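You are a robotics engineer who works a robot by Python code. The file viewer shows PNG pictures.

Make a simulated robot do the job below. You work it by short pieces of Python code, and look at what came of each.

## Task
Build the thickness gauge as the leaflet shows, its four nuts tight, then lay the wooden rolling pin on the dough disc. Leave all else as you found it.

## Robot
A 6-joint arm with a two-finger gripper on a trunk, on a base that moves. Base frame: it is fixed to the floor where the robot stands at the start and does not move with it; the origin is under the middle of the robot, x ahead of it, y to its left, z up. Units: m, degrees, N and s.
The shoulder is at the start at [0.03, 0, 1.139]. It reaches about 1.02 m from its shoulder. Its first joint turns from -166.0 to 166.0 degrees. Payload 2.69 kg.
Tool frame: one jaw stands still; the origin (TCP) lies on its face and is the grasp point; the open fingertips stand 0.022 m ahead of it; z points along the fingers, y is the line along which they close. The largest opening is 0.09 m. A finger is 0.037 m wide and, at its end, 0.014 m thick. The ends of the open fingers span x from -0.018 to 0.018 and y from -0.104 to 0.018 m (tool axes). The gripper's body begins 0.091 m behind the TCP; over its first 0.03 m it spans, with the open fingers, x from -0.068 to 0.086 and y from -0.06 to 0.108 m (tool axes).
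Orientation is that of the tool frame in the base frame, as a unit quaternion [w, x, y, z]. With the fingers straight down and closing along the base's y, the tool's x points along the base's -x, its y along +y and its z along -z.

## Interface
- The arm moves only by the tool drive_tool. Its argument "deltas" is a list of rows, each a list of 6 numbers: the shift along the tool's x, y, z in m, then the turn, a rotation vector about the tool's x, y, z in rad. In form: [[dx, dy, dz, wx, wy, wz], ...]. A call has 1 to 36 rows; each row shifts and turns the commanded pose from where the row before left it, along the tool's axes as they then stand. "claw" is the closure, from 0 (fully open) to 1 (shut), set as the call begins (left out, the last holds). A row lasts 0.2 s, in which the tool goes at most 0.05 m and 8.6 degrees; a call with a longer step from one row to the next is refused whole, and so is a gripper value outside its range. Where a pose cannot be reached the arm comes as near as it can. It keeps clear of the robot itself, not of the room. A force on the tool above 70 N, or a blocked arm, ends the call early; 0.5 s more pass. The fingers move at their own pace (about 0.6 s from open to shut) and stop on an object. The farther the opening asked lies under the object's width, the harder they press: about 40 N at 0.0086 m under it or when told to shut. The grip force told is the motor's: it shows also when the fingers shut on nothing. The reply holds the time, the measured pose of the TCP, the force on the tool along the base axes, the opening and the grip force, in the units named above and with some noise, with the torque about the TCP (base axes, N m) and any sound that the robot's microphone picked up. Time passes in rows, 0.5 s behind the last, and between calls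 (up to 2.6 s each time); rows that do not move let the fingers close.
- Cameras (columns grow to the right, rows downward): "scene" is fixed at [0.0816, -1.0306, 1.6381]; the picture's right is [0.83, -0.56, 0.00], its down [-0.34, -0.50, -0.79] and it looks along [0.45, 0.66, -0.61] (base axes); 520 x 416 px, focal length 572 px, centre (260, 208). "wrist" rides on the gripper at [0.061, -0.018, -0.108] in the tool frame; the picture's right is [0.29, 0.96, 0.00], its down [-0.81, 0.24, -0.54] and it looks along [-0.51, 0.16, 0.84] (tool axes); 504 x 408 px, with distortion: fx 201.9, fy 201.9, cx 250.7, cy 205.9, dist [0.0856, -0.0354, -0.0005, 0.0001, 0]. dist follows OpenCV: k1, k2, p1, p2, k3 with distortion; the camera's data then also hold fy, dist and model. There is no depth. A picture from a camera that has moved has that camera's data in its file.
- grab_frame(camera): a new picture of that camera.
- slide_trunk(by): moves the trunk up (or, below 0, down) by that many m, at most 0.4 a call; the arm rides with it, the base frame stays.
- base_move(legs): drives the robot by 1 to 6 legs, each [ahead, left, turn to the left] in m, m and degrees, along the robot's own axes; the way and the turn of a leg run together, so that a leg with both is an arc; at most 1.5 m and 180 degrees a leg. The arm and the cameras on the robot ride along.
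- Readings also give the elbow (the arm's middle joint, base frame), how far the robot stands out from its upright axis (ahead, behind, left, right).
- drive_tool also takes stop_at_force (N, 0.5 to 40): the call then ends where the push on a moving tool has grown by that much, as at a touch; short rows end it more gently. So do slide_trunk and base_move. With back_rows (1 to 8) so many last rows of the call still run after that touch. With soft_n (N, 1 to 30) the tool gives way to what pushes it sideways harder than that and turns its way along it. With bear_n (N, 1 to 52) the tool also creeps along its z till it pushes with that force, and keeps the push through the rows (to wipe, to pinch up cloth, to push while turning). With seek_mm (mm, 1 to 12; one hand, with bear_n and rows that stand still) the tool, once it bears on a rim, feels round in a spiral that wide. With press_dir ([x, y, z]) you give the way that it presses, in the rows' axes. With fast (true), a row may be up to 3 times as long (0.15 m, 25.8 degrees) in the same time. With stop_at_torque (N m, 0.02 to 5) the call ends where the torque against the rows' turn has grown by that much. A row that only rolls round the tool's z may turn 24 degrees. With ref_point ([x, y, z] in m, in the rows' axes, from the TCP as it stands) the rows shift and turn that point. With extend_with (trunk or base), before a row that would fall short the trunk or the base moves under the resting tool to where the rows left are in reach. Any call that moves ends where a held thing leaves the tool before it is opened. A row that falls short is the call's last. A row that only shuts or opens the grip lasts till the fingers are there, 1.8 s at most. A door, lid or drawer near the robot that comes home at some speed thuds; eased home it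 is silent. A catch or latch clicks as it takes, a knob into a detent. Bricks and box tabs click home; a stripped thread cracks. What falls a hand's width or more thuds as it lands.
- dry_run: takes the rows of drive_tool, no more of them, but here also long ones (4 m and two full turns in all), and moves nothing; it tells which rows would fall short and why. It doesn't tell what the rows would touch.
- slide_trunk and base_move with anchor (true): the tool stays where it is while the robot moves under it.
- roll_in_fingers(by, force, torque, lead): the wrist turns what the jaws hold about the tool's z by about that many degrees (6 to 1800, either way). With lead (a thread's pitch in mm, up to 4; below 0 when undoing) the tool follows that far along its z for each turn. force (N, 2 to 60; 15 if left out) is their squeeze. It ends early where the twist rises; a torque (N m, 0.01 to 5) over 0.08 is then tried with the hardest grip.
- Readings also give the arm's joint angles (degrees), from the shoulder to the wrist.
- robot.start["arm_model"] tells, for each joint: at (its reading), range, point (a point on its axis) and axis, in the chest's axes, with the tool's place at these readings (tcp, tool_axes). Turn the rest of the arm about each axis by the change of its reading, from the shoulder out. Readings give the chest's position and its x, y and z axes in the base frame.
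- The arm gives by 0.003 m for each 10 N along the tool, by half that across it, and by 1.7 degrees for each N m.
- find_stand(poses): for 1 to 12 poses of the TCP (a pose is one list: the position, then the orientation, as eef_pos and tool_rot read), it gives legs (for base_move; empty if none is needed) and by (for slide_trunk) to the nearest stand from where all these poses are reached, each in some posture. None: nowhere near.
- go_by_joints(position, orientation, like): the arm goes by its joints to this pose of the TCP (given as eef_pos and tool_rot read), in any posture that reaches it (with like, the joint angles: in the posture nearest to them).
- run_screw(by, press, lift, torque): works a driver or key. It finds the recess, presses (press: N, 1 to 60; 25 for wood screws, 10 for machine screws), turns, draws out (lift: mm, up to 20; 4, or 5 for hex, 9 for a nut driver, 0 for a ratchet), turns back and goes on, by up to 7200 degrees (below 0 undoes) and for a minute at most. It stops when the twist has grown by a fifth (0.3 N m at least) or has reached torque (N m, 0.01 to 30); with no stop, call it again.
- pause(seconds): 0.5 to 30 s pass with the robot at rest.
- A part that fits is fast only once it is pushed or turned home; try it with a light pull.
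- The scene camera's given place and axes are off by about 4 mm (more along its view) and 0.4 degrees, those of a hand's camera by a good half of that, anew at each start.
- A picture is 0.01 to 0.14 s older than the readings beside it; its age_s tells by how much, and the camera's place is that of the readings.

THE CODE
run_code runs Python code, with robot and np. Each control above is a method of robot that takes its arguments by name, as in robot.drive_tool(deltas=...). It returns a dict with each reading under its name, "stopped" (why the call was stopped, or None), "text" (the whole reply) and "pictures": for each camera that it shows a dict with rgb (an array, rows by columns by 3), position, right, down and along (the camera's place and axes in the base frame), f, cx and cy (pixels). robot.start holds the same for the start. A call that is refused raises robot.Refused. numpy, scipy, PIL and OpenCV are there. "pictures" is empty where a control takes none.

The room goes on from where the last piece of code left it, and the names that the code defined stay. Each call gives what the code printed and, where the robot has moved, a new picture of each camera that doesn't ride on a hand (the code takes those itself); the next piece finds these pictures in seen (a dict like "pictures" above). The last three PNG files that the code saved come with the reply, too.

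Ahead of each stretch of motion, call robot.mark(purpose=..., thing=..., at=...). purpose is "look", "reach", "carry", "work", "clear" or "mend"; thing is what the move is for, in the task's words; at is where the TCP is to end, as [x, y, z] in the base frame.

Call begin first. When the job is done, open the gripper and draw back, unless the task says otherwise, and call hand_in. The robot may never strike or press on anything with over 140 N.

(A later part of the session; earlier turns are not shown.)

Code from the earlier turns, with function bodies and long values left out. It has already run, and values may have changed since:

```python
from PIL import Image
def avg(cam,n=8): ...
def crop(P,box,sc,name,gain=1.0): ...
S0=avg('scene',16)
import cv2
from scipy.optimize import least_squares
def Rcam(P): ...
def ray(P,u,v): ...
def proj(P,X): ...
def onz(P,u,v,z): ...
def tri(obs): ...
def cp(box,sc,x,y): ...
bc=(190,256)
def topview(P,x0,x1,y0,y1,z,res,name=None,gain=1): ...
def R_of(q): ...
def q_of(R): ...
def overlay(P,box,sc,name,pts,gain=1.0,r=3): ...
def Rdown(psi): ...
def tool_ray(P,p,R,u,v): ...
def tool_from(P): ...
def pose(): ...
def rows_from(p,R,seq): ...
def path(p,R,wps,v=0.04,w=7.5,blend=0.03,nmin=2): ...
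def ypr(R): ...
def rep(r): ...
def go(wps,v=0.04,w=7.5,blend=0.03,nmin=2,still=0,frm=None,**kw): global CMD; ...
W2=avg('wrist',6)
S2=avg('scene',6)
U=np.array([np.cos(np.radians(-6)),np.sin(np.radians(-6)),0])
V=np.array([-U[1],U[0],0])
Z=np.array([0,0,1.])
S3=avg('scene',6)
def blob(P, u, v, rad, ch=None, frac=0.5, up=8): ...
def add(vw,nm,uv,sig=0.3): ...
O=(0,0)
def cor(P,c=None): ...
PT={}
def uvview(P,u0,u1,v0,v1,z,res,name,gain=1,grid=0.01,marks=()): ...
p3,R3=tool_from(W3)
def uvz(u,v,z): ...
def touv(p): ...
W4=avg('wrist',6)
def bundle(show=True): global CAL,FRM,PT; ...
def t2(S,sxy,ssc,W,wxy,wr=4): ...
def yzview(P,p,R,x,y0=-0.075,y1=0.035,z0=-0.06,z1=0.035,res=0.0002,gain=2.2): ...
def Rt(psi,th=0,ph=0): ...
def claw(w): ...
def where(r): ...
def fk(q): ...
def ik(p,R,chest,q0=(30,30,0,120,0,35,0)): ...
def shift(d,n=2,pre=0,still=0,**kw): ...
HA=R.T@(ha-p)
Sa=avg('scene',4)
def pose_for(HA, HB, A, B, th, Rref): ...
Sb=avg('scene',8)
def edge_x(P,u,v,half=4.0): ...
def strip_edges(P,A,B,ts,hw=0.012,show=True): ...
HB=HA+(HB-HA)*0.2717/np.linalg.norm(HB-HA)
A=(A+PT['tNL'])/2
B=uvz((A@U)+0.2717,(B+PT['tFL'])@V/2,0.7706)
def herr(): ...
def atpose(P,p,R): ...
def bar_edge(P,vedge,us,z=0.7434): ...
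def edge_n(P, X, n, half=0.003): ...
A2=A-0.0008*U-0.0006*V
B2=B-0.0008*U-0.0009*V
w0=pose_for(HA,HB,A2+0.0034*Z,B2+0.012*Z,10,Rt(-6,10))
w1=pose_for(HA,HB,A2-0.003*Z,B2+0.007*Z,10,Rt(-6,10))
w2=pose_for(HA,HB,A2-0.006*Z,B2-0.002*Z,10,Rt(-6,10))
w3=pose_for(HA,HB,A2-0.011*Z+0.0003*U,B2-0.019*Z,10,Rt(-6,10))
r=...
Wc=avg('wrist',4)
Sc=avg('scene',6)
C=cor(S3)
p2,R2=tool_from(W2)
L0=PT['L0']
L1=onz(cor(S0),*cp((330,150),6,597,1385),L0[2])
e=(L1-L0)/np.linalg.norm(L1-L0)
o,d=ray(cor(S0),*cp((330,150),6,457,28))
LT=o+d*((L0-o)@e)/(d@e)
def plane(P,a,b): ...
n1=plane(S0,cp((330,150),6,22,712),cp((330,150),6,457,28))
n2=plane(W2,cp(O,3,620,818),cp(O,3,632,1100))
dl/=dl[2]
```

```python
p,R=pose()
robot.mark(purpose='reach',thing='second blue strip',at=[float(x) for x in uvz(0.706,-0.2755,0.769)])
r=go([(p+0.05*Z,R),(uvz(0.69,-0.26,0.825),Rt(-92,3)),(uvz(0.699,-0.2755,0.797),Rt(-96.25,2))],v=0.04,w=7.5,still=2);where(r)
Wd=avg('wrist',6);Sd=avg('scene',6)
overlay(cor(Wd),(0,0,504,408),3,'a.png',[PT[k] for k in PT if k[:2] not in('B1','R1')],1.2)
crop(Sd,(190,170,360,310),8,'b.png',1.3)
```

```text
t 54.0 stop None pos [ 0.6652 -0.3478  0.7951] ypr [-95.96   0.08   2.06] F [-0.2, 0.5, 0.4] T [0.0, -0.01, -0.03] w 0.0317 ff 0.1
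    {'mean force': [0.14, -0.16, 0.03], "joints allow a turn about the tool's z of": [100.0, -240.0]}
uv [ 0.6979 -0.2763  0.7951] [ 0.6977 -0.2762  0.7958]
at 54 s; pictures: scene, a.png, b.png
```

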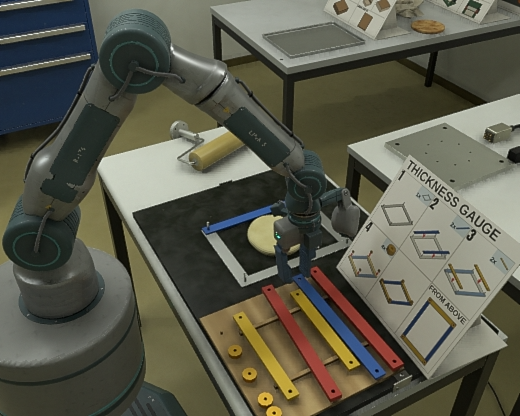

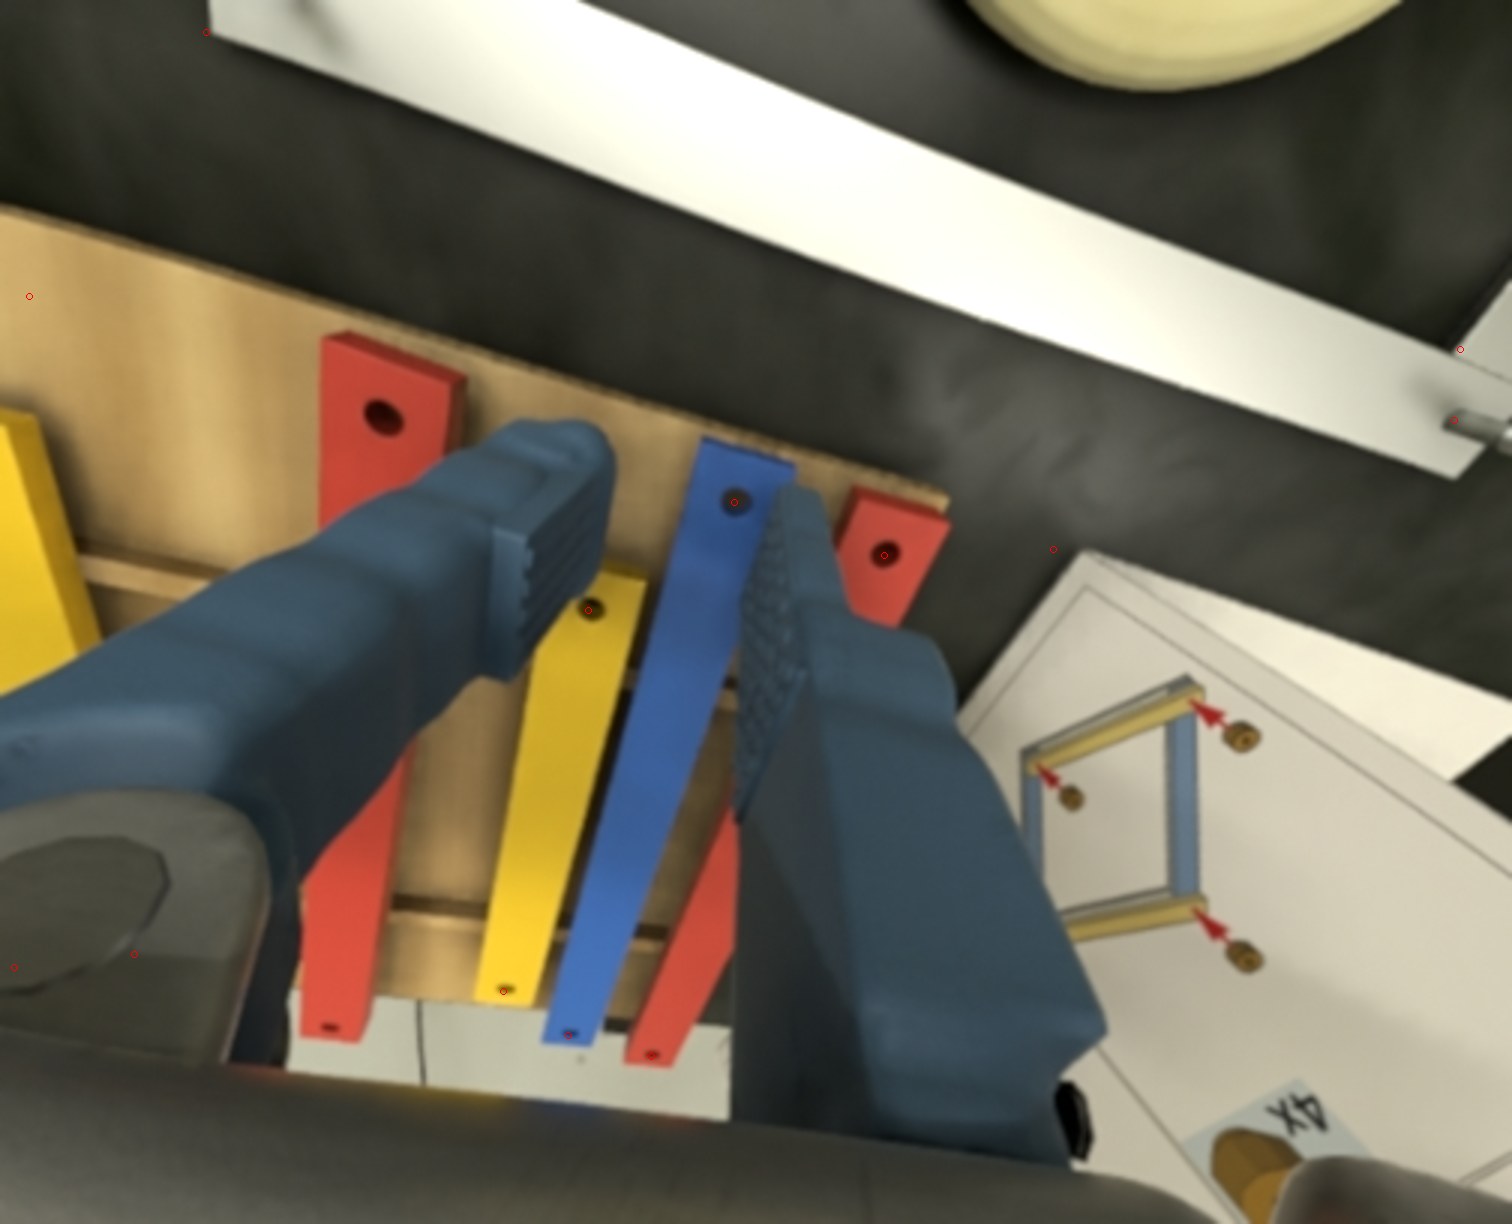

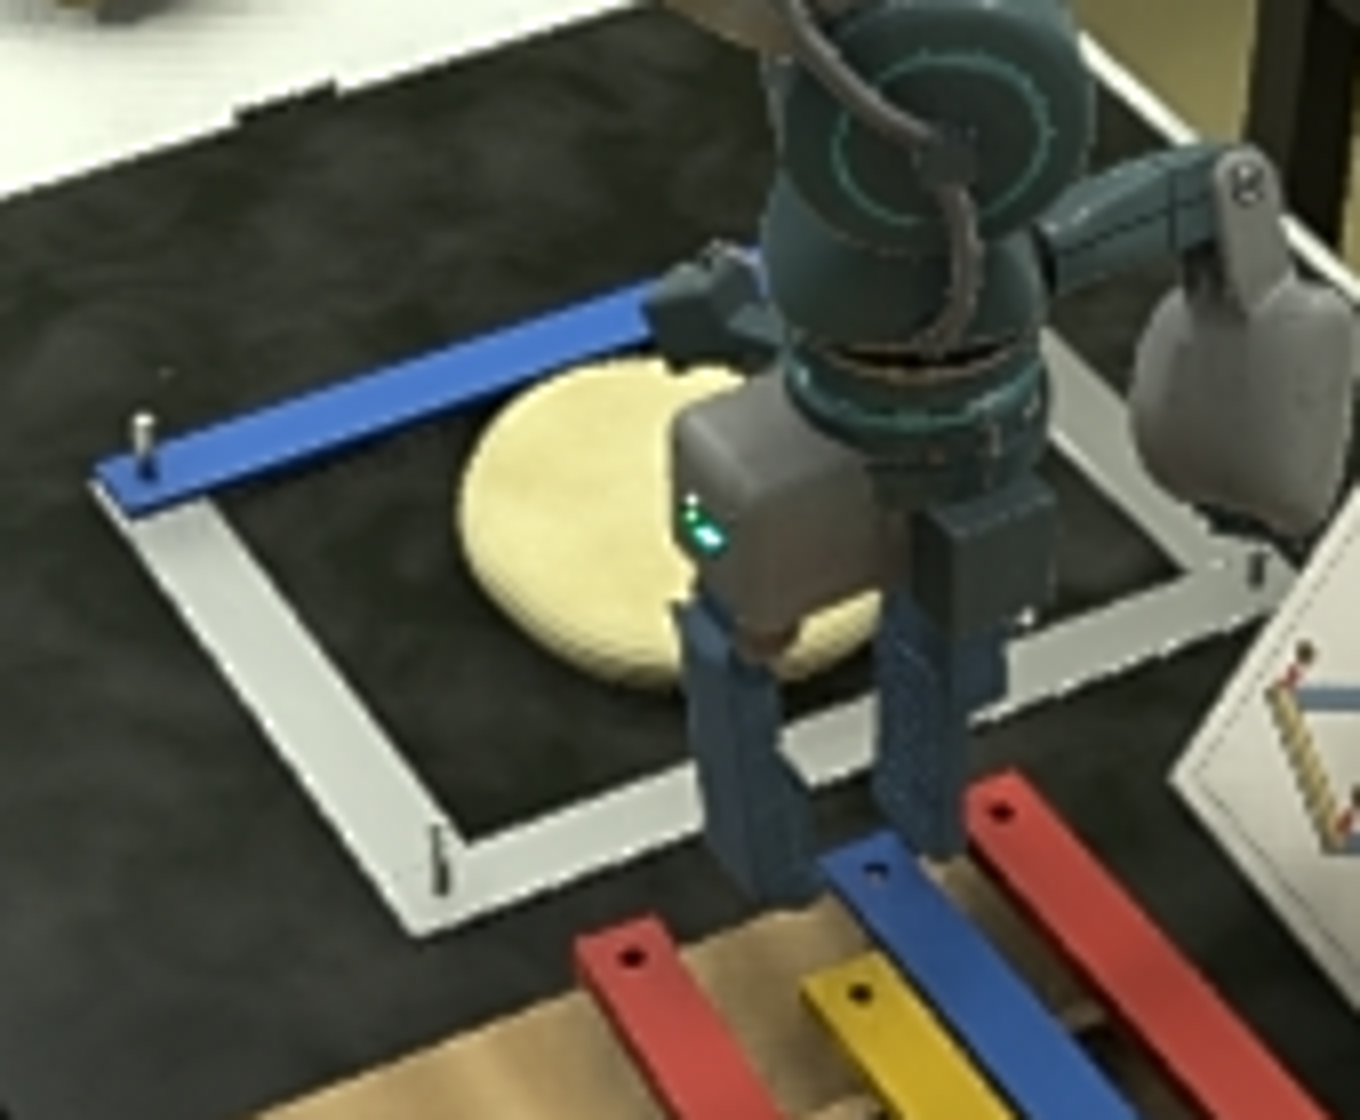

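```python
def sh(Pa,Pb,box):
    a=Pa['rgb'].mean(2)[box[1]:box[3],box[0]:box[2]];b=Pb['rgb'].mean(2)[box[1]:box[3],box[0]:box[2]]
    return np.round(cv2.phaseCorrelate(a.copy(),b.copy(),cv2.createHanningWindow(a.shape[::-1],cv2.CV_64F))[0],2)
for nm,P in(('Sa',Sa),('Sb',Sb),('Sd',Sd)): print(nm,sh(S0,P,(346,245,378,281)),sh(S0,P,(404,300,452,364)),sh(S0,P,(410,165,458,205)))
Image.fromarray(np.hstack([S0['rgb'][140:400,320:520],Sd['rgb'][140:400,320:520]]).astype(np.uint8)).resize((1600,1040),Image.BICUBIC).save('a.png')
print(touv(onz(cor(Wd),*cp(O,3,1085,548),L0[2])),touv(L0))
def vpose(P,items):
    # translation of the hand from known dark holes
    C=cor(P);X=np.array([x for x,_ in items]);uv=np.array([blob(P,*proj(C,x)[0],rad,frac=0.4)[:2] for x,rad in items])
    s=least_squares(lambda t:np.r_[(proj(C,X-t)-uv).ravel()/0.3,t/0.001],np.zeros(3),x_scale=0.001)
    print('vis corr mm',(touv(s.x)*1e3).round(1),'res',np.abs(s.fun[:-3]).max()*0.3);p,R=tool_from(P);return p+s.x,R
pv,Rv=vpose(Wd,[(PT['B2a'],9),(PT['R2a'],9),(PT['Y2b'],4.5),(PT['B2b'],3.5),(PT['R2b'],3.5)]);print(touv(pv))
```

```text
Sa [0.   0.01] [ 0.   -0.01] [-0.   -0.03]
Sb [ 1.45 -1.15] [-0.3  -0.54] [ 1.92 -0.08]
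Sd [ 1.4  -1.14] [-0.29 -0.53] [ 1.91 -0.08]
[ 0.7954 -0.2654  0.7437] [ 0.7872 -0.2683  0.7437]
vis corr mm [-0.5 -0.1  0.7] res 0.29030406007484544
[ 0.6974 -0.2764  0.7959]
at 54 s; pictures: a.png
```

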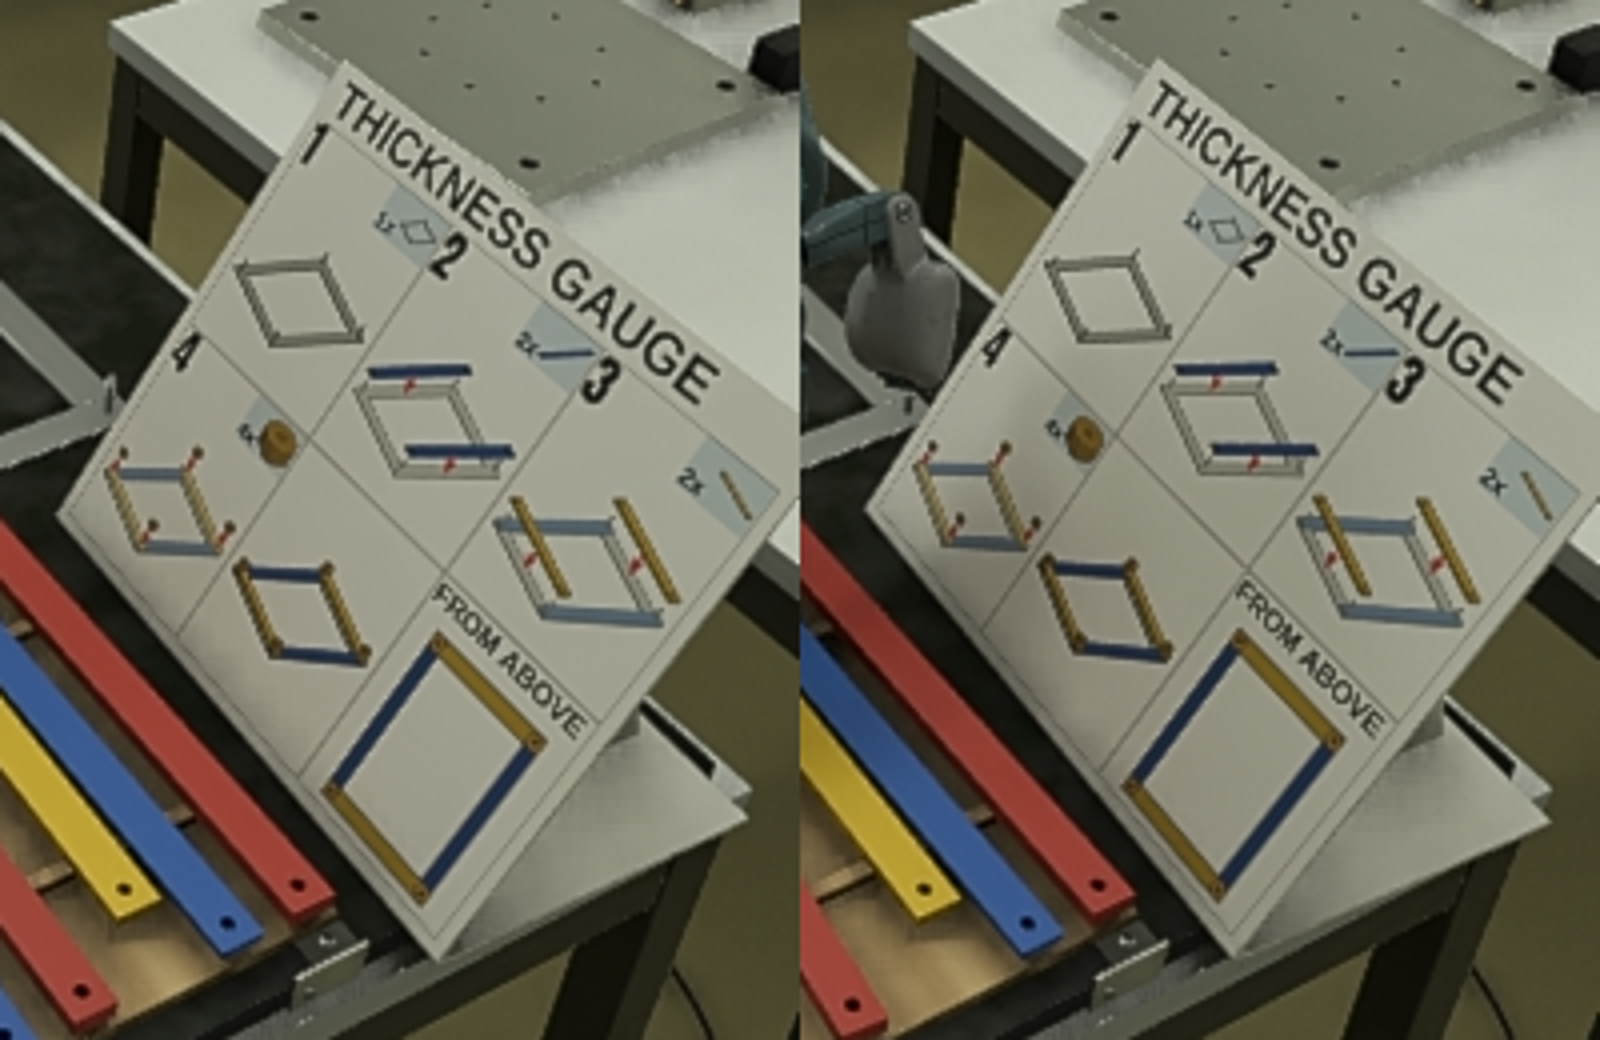

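```python
TIP=np.array([0,0,0.0214])
def tipat(u,v,z,R): return (uvz(u,v,z)-R@TIP,R)
wA=tipat(0.700,-0.2755,0.7622,Rt(-96.25,2));wB=tipat(0.7115,-0.2755,0.7622,Rt(-96.25,2))
r=go([wA,wB],v=0.005,blend=0.001,frm=(pv,Rv),claw=claw(0.0355),stop_at_force=6,still=1);where(r)
We=avg('wrist',4);Se=avg('scene',4)
uvview(cor(We),0.62,0.77,-0.36,-0.24,0.7608,0.00015,'a.png',1.5);crop(Se,(260,240,420,400),7,'b.png',1.3)
```

```text
t 56.3 stop None pos [ 0.6783 -0.347   0.7847] ypr [-96.43   0.14   1.94] F [-0.8, 0.2, 1.0] T [-0.01, -0.01, 0.01] w 0.0356 ff 0.2
    {"joints allow a turn about the tool's z of": [100.0, -240.0]}
uv [ 0.7109 -0.2742  0.7847] [ 0.7119 -0.2741  0.7846]
at 56 s; pictures: scene, a.png, b.png
```

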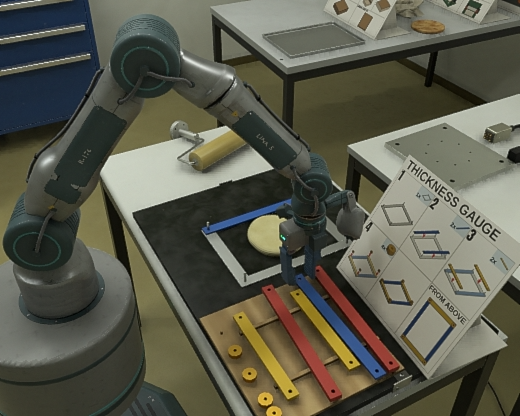

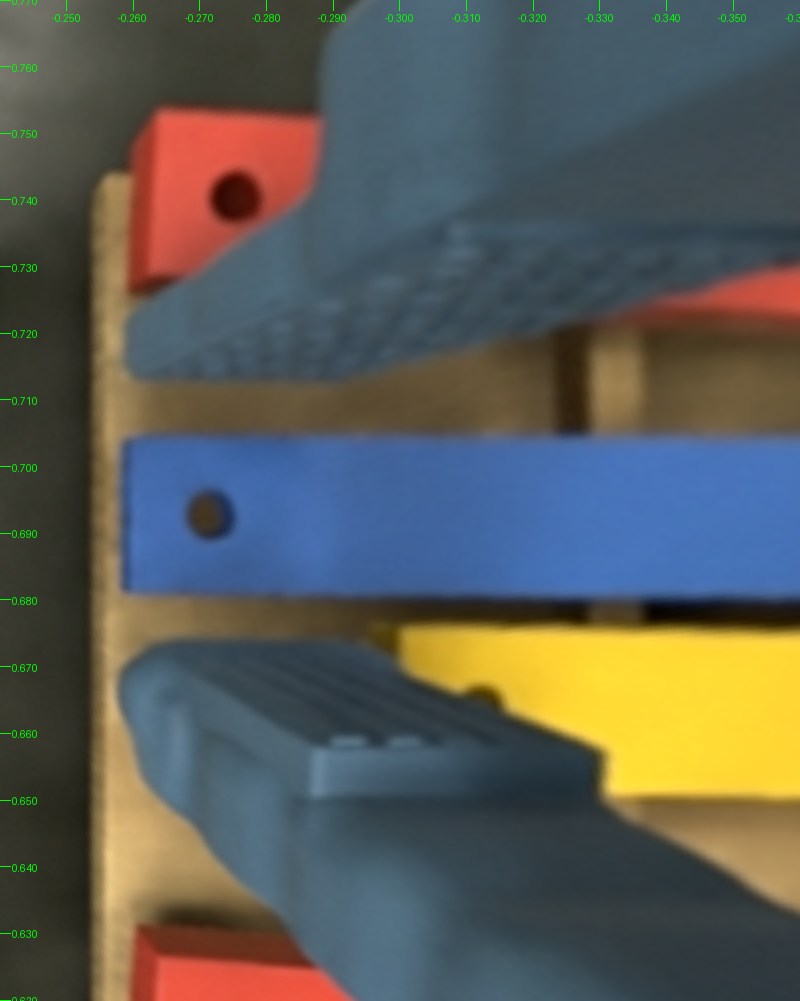

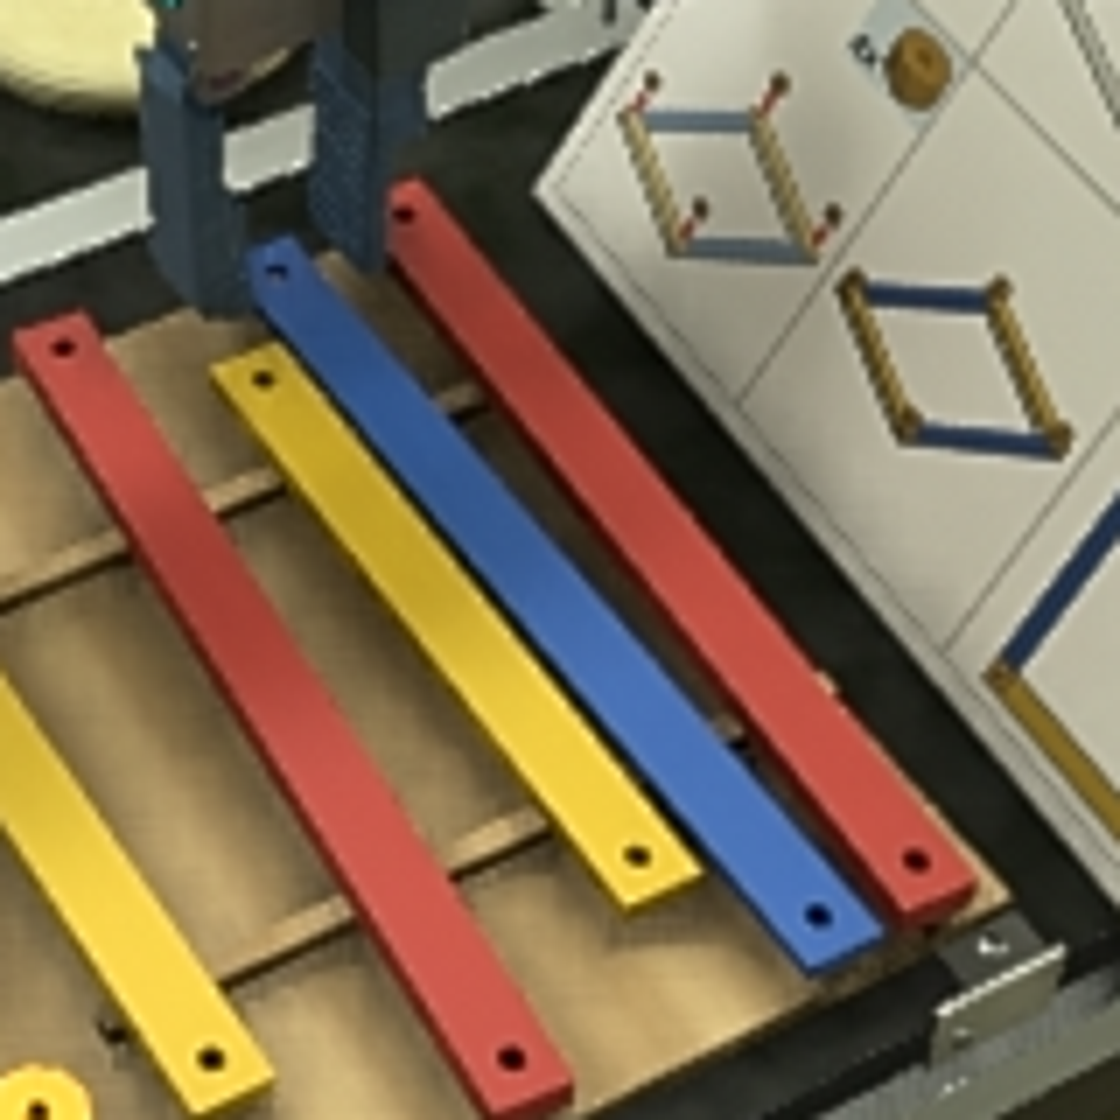

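```python
wC=tipat(0.7092,-0.276,0.7595,Rt(-96.25,10));wD=tipat(0.7092,-0.276,0.744,Rt(-96.25,10))
r=go([wC,wD],v=0.003,w=2,blend=0.001,frm=wB,stop_at_force=4);where(r)
Se2=avg('scene',3);b0=blob(S0,*cp(bc,7,1307,803),3.6);b1=blob(Se2,*b0[:2],3.6);print(b0,b1)
if pose()[0][2]<0.774 and np.hypot(b0[0]-b1[0],b0[1]-b1[1])<0.4:
    r=shift(-0.002*Z,1,pre=1,claw=claw(0.028));where(r)
    r=rep(robot.drive_tool(deltas=[[0]*6]*2,claw=claw(0.016)))
W9=avg('wrist',4);crop(W9,(100,110,360,400),4,'a.png',1.6)
S9=avg('scene',4);crop(S9,(190,256,420,416),6,'b.png',1.3)
```

```text
t 59.1 stop stopped in row 11: the force on the tool changed by as much as was asked; the commanded pose now lies on the row's line, as far along as the tool got pos [ 0.6727 -0.3461  0.7705] ypr [-96.48  -0.03   9.48] F [-0.2, -0.6, 1.2] T [-0.02, 0.04, 0.02] w 0.0353 ff 0.0
    {"joints allow a turn about the tool's z of": [110.0, -230.0], 'stopped in row 11': "the force on the tool changed by as much as was asked; the commanded pose now lies on the row's line, as far along as the tool got"}
uv [ 0.7052 -0.2739  0.7705] [ 0.7052 -0.2731  0.7705]
(np.float64(376.4167837165787), np.float64(370.3154365672197), np.float64(3.271569947736096)) (np.float64(376.44662671885845), np.float64(370.356763440136), np.float64(3.2746090286958607))
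t 60.1 stop None pos [ 0.6741 -0.3461  0.7687] ypr [-96.43  -0.22   9.95] F [0.7, 0.0, 2.7] T [0.0, 0.03, 0.0] w 0.0285 ff 0.1
    {"joints allow a turn about the tool's z of": [110.0, -230.0]}
uv [ 0.7066 -0.2737  0.7687] [ 0.7065 -0.2729  0.7687]
t 60.9 stop None pos [ 0.6739 -0.3463  0.7683] ypr [-96.47  -0.15   9.86] F [-0.3, 1.5, 1.1] T [-0.05, 0.0, 0.0] w 0.0233 ff 39.6
    {'mean force': [-0.11, 0.07, 0.95], "joints allow a turn about the tool's z of": [110.0, -230.0]}
at 61 s; pictures: scene, a.png, b.png
```

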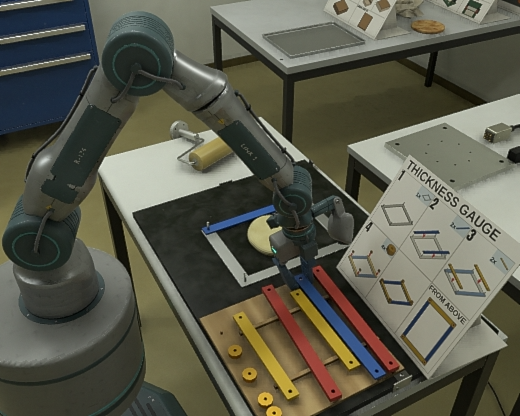

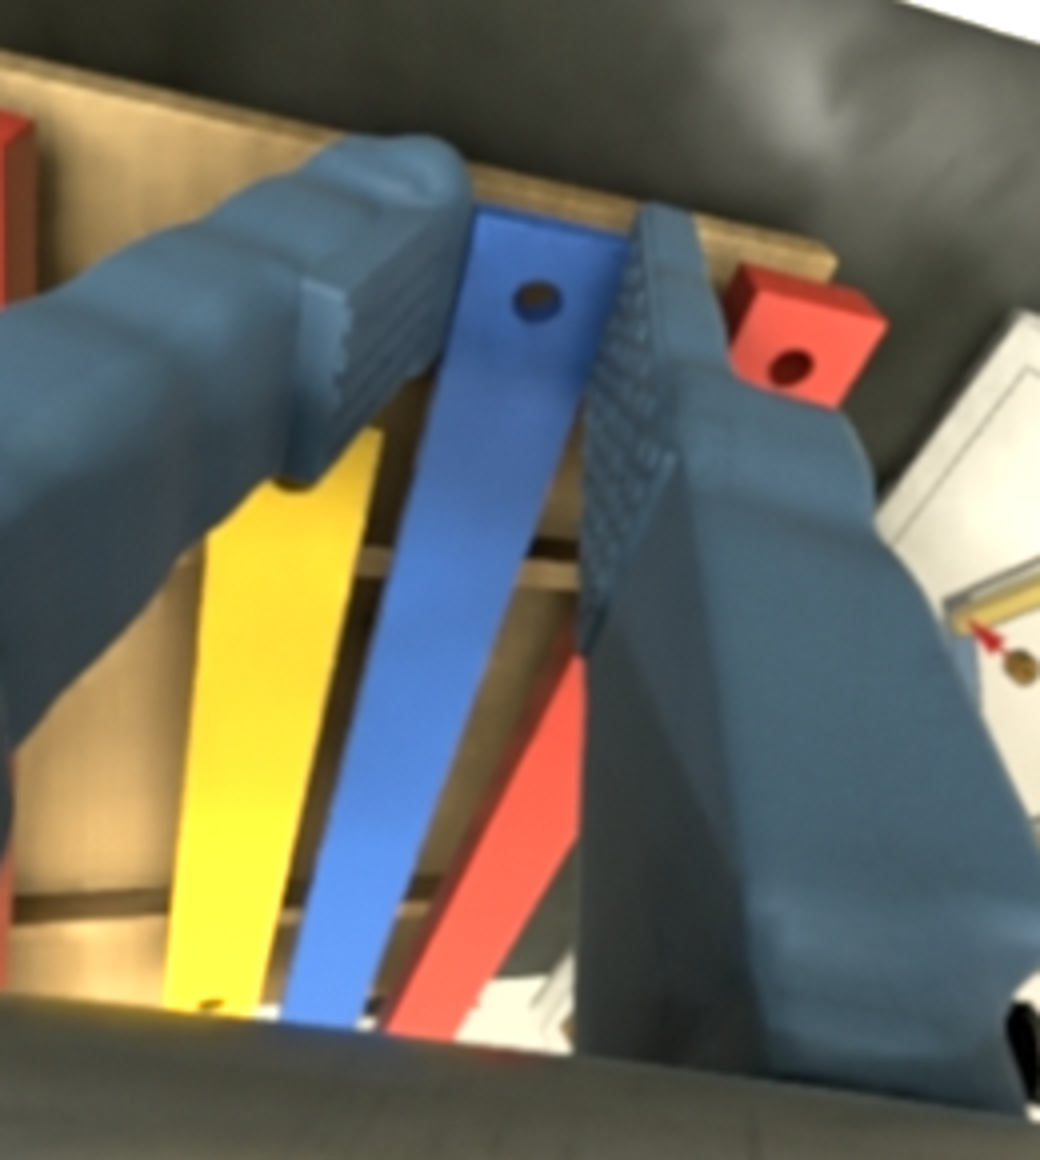

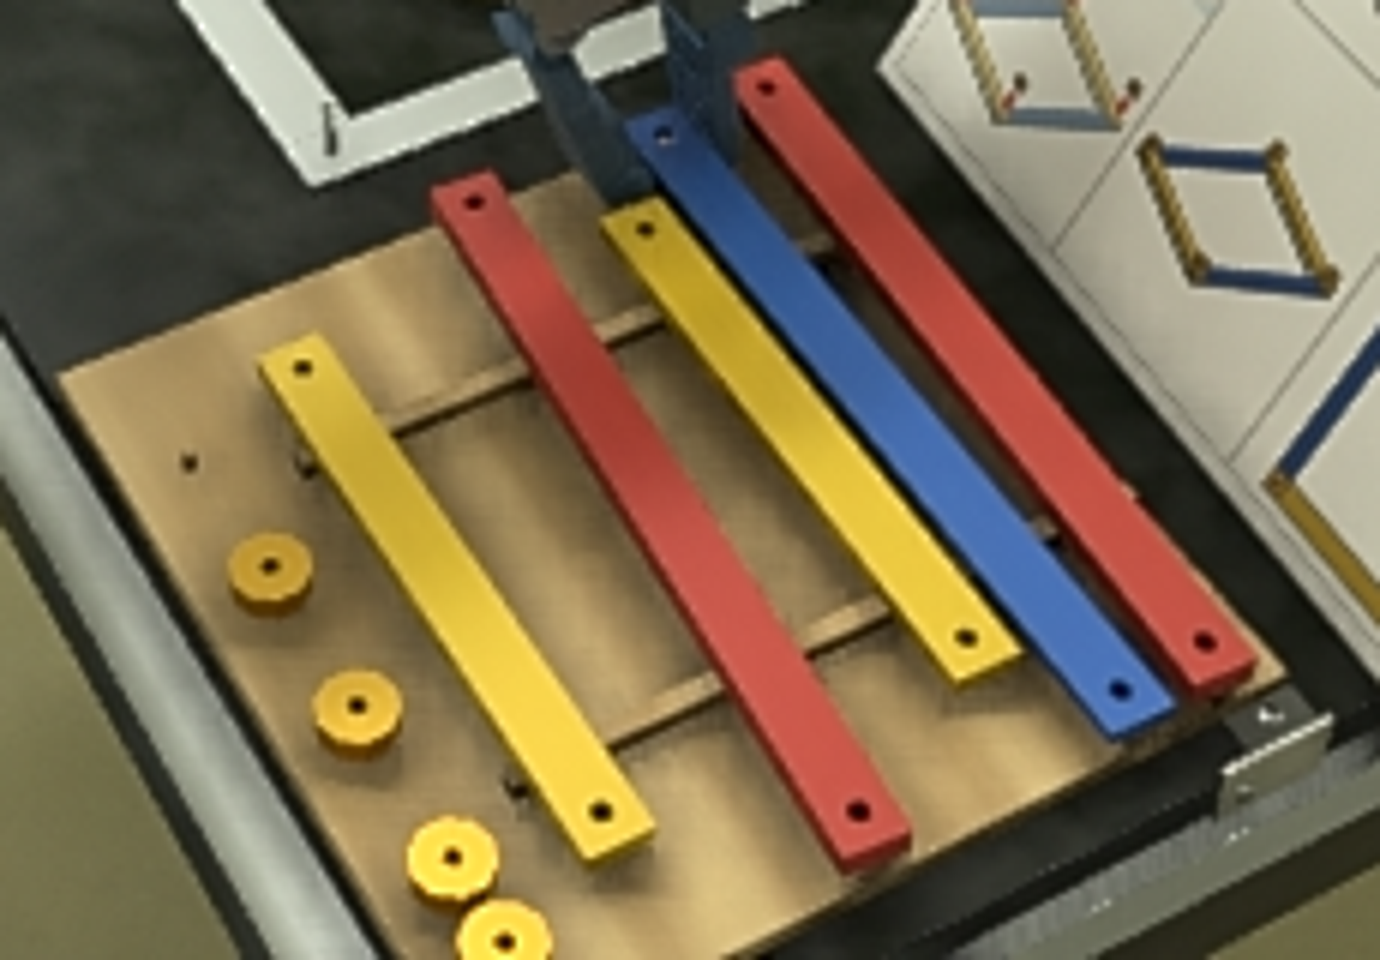

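```python
LF0=uvz(0.7954,-0.2654,0.7437);LFe=uvz(0.7728,-0.5965,0.7437)-LF0;LFu=uvz(0.946,-0.276,1.005)-LF0
LFP=np.array([LF0+a*LFe+b*LFu for a in np.linspace(0,1,70) for b in np.linspace(0,1,62)])
from scipy.spatial import cKDTree
LFT=cKDTree(LFP)
def boxpts(x,y,z,n=5): return np.array([[a,b,c] for a in np.linspace(*x,n) for b in np.linspace(*y,n) for c in np.linspace(*z,n)])
HAND=np.vstack([boxpts((-.02,.02),(-.065,.025),(-.09,.022)),boxpts((-.03,.03),(-.068,.04),(-.16,-.085)),boxpts((.04,.088),(-.042,.005),(-.15,-.095)),boxpts((-.06,-.02),(-.02,.025),(-.15,-.09)),boxpts((-.075,0),(.03,.115),(-.22,-.088)),
   np.array([[.05*np.cos(a),.05*np.sin(a),z] for a in np.arange(0,6.28,.4) for z in np.arange(-.29,-.13,.02)])])
def clear(seq,extra=None):
    pts=HAND if extra is None else np.vstack([HAND,extra]);return np.array([LFT.query(p+pts@R.T)[0].min() for p,R in seq])
p,R=pose()
ha=onz(cor(W9),*cp((100,110),4,537,303),0.761);hb=onz(cor(S9),*blob(S9,*cp(bc,6,1120,690),3.6)[:2],0.7608)
HA1,HB1=HA,HB
HA=R.T@(ha-p);HB=R.T@(hb-p);print(HA,HB,np.linalg.norm(HA-HB))
HB=HA+(HB-HA)*0.2717/np.linalg.norm(HB-HA)
A=PT['tNR'].copy();B=PT['tFR'].copy()
tp_,tR=pose_for(HA,HB,A+0.009*Z,B+0.018*Z,10,Rt(-6,10))
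wps=[(p+0.045*Z,R),(uvz(0.60,-0.20,0.85),Rt(-75,10,-7)),(uvz(0.565,-0.175,0.85),Rt(-40,10,-8)),(uvz(0.57,-0.18,0.845),Rt(-12,10,-8)),(tp_+0.025*Z,Rt(-5.7,10,-3)),(tp_,tR)]
ex=boxpts((-.285,-.15),(-.027,0),(.005,.012))
seq=path(p,R,wps,0.01,1.5,0.03);c=clear(seq,ex);print(c.min(),ypr(tR),min((a+b@HB)[2] for a,b in seq[15:]),(wps[2][0]+wps[2][1]@HB)[2])
d=robot.dry_run(deltas=rows_from(p,R,path(p,R,wps,0.035,6.5,0.03)));print(d['text'])
```

```text
[ 0.0018 -0.0115  0.0054] [-0.2707 -0.0145  0.0058] 0.2725046607804559
0.023728045071612778 [-5.6459 -2.0925  9.9728] 0.7886131754159171 0.8793938994818339
every row is in reach
at 61 s; pictures: scene
```

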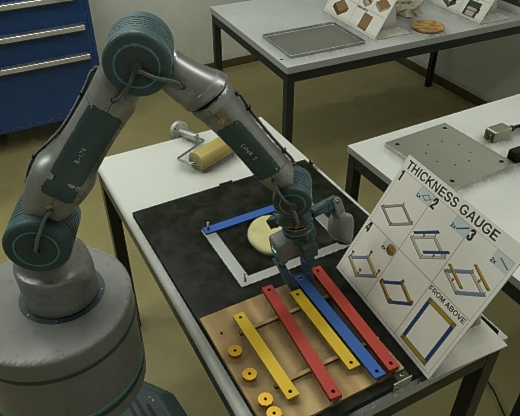

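```python
wps=[(p+0.045*Z,R),(uvz(0.59,-0.19,0.85),Rt(-76,10,-8)),(uvz(0.56,-0.165,0.855),Rt(-40,10,-10)),(uvz(0.565,-0.17,0.85),Rt(-10,10,-10)),(tp_+0.025*Z,Rt(-5.7,10,-3)),(tp_,tR)]
c=clear(path(p,R,wps,0.01,1.5,0.03),ex);print(c.min(),c.argmin(),len(c))
assert c.min()>0.02 and 'every row' in robot.dry_run(deltas=rows_from(p,R,path(p,R,wps,0.035,6.5,0.03)))['text']
robot.mark(purpose='carry',thing='second blue strip',at=[float(x) for x in tp_-0.02*Z])
r=go(wps,v=0.035,w=6.5,still=3);where(r);herr()
Wc=avg('wrist',6);Sc=avg('scene',6);p,R=pose()
pts=[p+R@HA,p+R@HB]+[PT[k] for k in('tNR','bNR','tFR','bFR','oNR')]
overlay(cor(Wc),(140,120,320,380),5,'a.png',pts,1.4)
overlay(cor(Sc),(220,215,370,300),10,'b.png',pts,1.3)
```

```text
0.03961194428727201 58 74
t 65.8 stop None pos [ 0.5705 -0.2591  0.7884] ypr [-5.85 -2.17 10.08] F [0.2, -0.3, -0.3] T [0.01, 0.1, -0.02] w 0.0233 ff 38.9
    {'mean force': [0.24, 0.1, -0.15], "joints allow a turn about the tool's z of": [210.0, -130.0]}
uv [ 0.5945 -0.1981  0.7884] [ 0.5949 -0.1971  0.7881]
hole err mm: near [-0.3 -0.5 10.4] far [-0.5 -1.4 19.8]
at 66 s; pictures: scene, a.png, b.png
```

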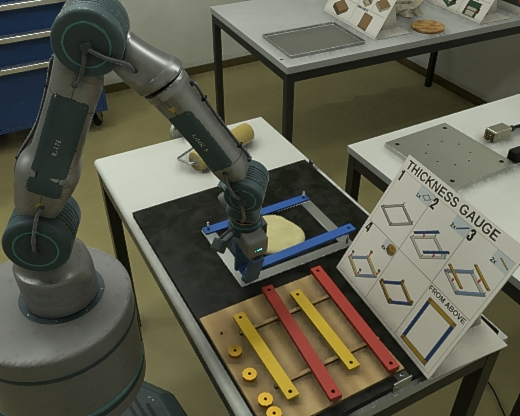

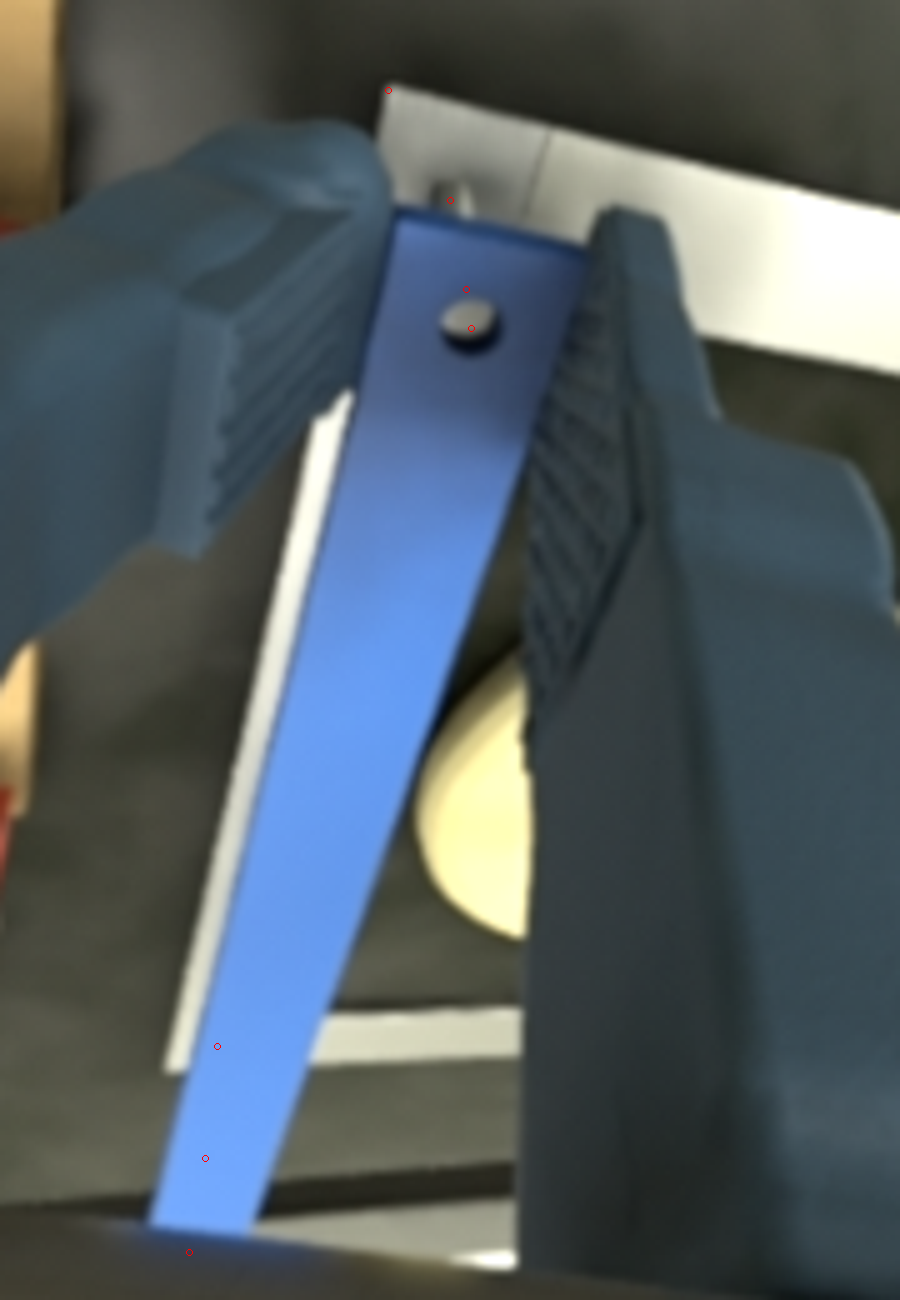

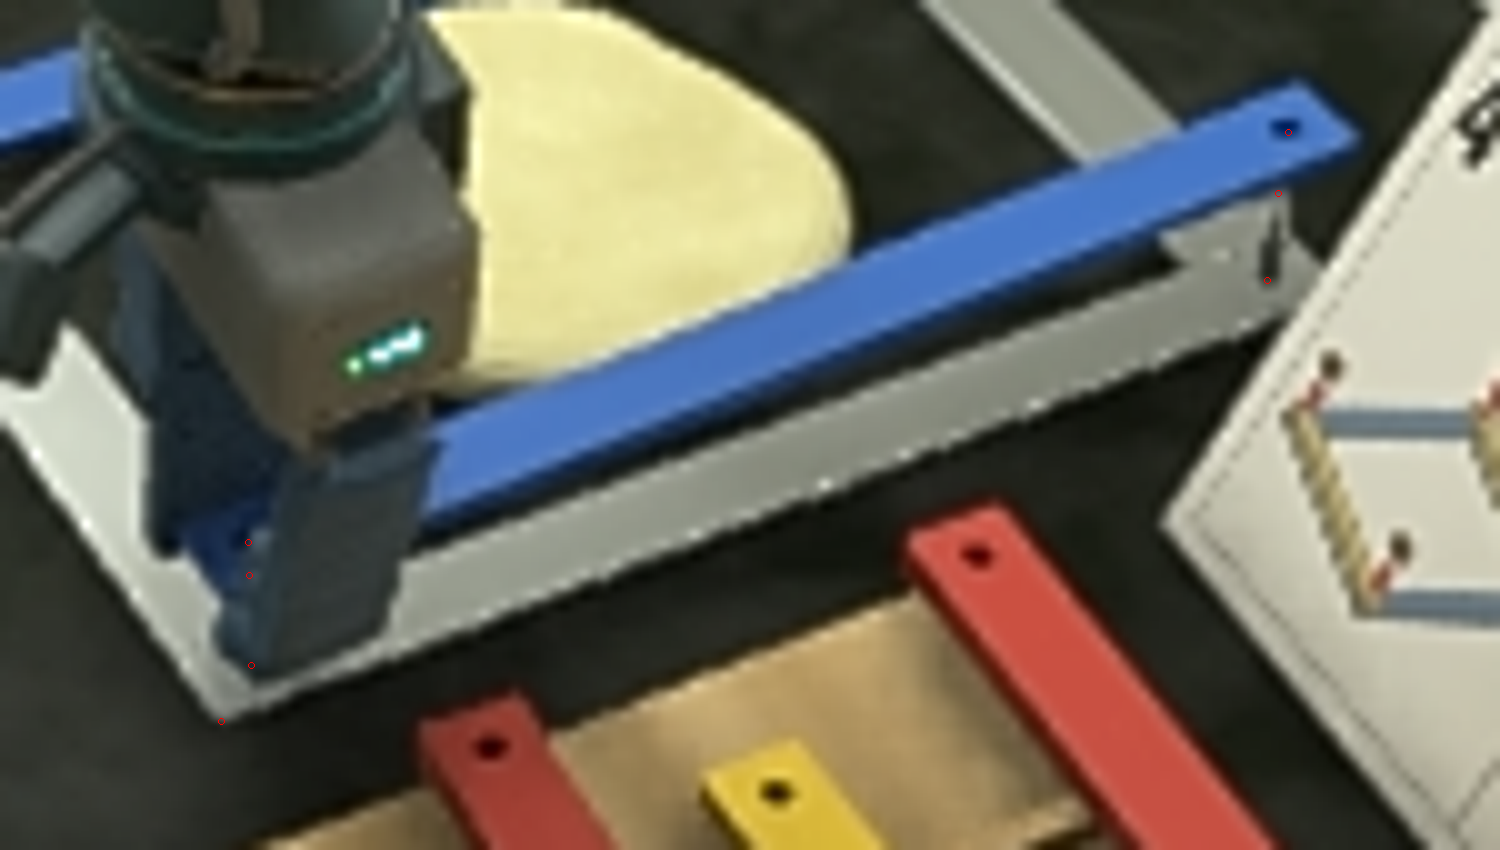

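```python
ue=[edge_n(Wc,uvz(0.579,v_,0.7434),U) for v_ in(-0.215,-0.205,-0.19,-0.17)];print(np.round(ue,4))
ve=bar_edge(Wc,-0.2205,np.arange(0.66,0.87,0.02));print(ve,edge_n(Wc,uvz(0.584,-0.2205,0.7434),V))
e=strip_edges(Wc,p+R@HA,p+R@HB,[0.03,0.06,0.21,0.22,0.23,0.24,0.248])
print([edge_n(W4,uvz(0.58,v_,0.7434),U) for v_ in(-0.215,-0.205)],[edge_n(W4,uvz(u_,-0.2205,0.7434),V) for u_ in(0.59,0.62)],[edge_n(W4,uvz(u_,-0.196,0.7434),V) for u_ in(0.62,)],touv(onz(cor(W4),*cp(O,3,926,213),0.7706)))
```

```text
[0.5787 0.5789 0.5788 0.5789]
[-221.  -221.3 -221.3 -221.4 -221.7 -221.8 -221.9 -222.  -222.3 -222.2 -222.4] -0.22041217496938284
[[ 30.   -12.28  12.21  -0.03  24.5 ]
 [ 60.      nan  12.41    nan    nan]
 [210.   -11.42  12.86   0.72  24.27]
 [220.   -11.35  12.92   0.78  24.27]
 [230.   -11.24  12.95   0.85  24.19]
 [240.   -11.53  13.32   0.89  24.84]
 [248.   -11.5   13.36   0.93  24.86]]
[np.float64(0.5798967337610719), np.float64(0.5800204603369288)] [np.float64(-0.2201115894312566), np.float64(-0.22031621293941625)] [np.float64(-0.19627783055719114)] [ 0.5938 -0.2082  0.7706]
at 66 s; pictures: none, as the robot has not moved
```

```python
HA=HA+R.T@(0.0002*V);HB=HB+R.T@(0.0012*V)
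A=uvz(0.5927,-0.2085,0.7706);B=uvz(0.8644,-0.2102,0.7706);herr()
w0=pose_for(HA,HB,A+0.007*Z,B+0.016*Z,10,Rt(-6,10));w1=pose_for(HA,HB,A-0.003*Z,B+0.007*Z,10,Rt(-6,10));w2=pose_for(HA,HB,A-0.006*Z,B-0.003*Z,10,Rt(-6,10))
r=go([w0,w1,w2],v=0.0025,w=0.3,blend=0.0005,stop_at_force=4,still=2);herr()
Wc=avg('wrist',4);Sc=avg('scene',6)
crop(Wc,(160,120,340,380),4,'a.png',1.4)
crop(Sc,(220,215,370,300),10,'b.png',1.3)
```

```text
hole err mm: near [ 0.3  0.3 10.4] far [ 0.1  0.8 19.8]
t 67.2 stop stopped in row 4: the force on the tool changed by as much as was asked; the commanded pose now lies on the row's line, as far along as the tool got pos [ 0.5713 -0.2583  0.7833] ypr [-5.81 -2.23 10.04] F [0.0, -0.5, -0.9] T [0.0, 0.08, -0.01] w 0.0233 ff 39.4
    {"joints allow a turn about the tool's z of": [210.0, -130.0], 'stopped in row 4': "the force on the tool changed by as much as was asked; the commanded pose now lies on the row's line, as far along as the tool got"}
hole err mm: near [1.  1.2 5.3] far [ 0.8  1.9 15. ]
at 67 s; pictures: scene, a.png, b.png
```

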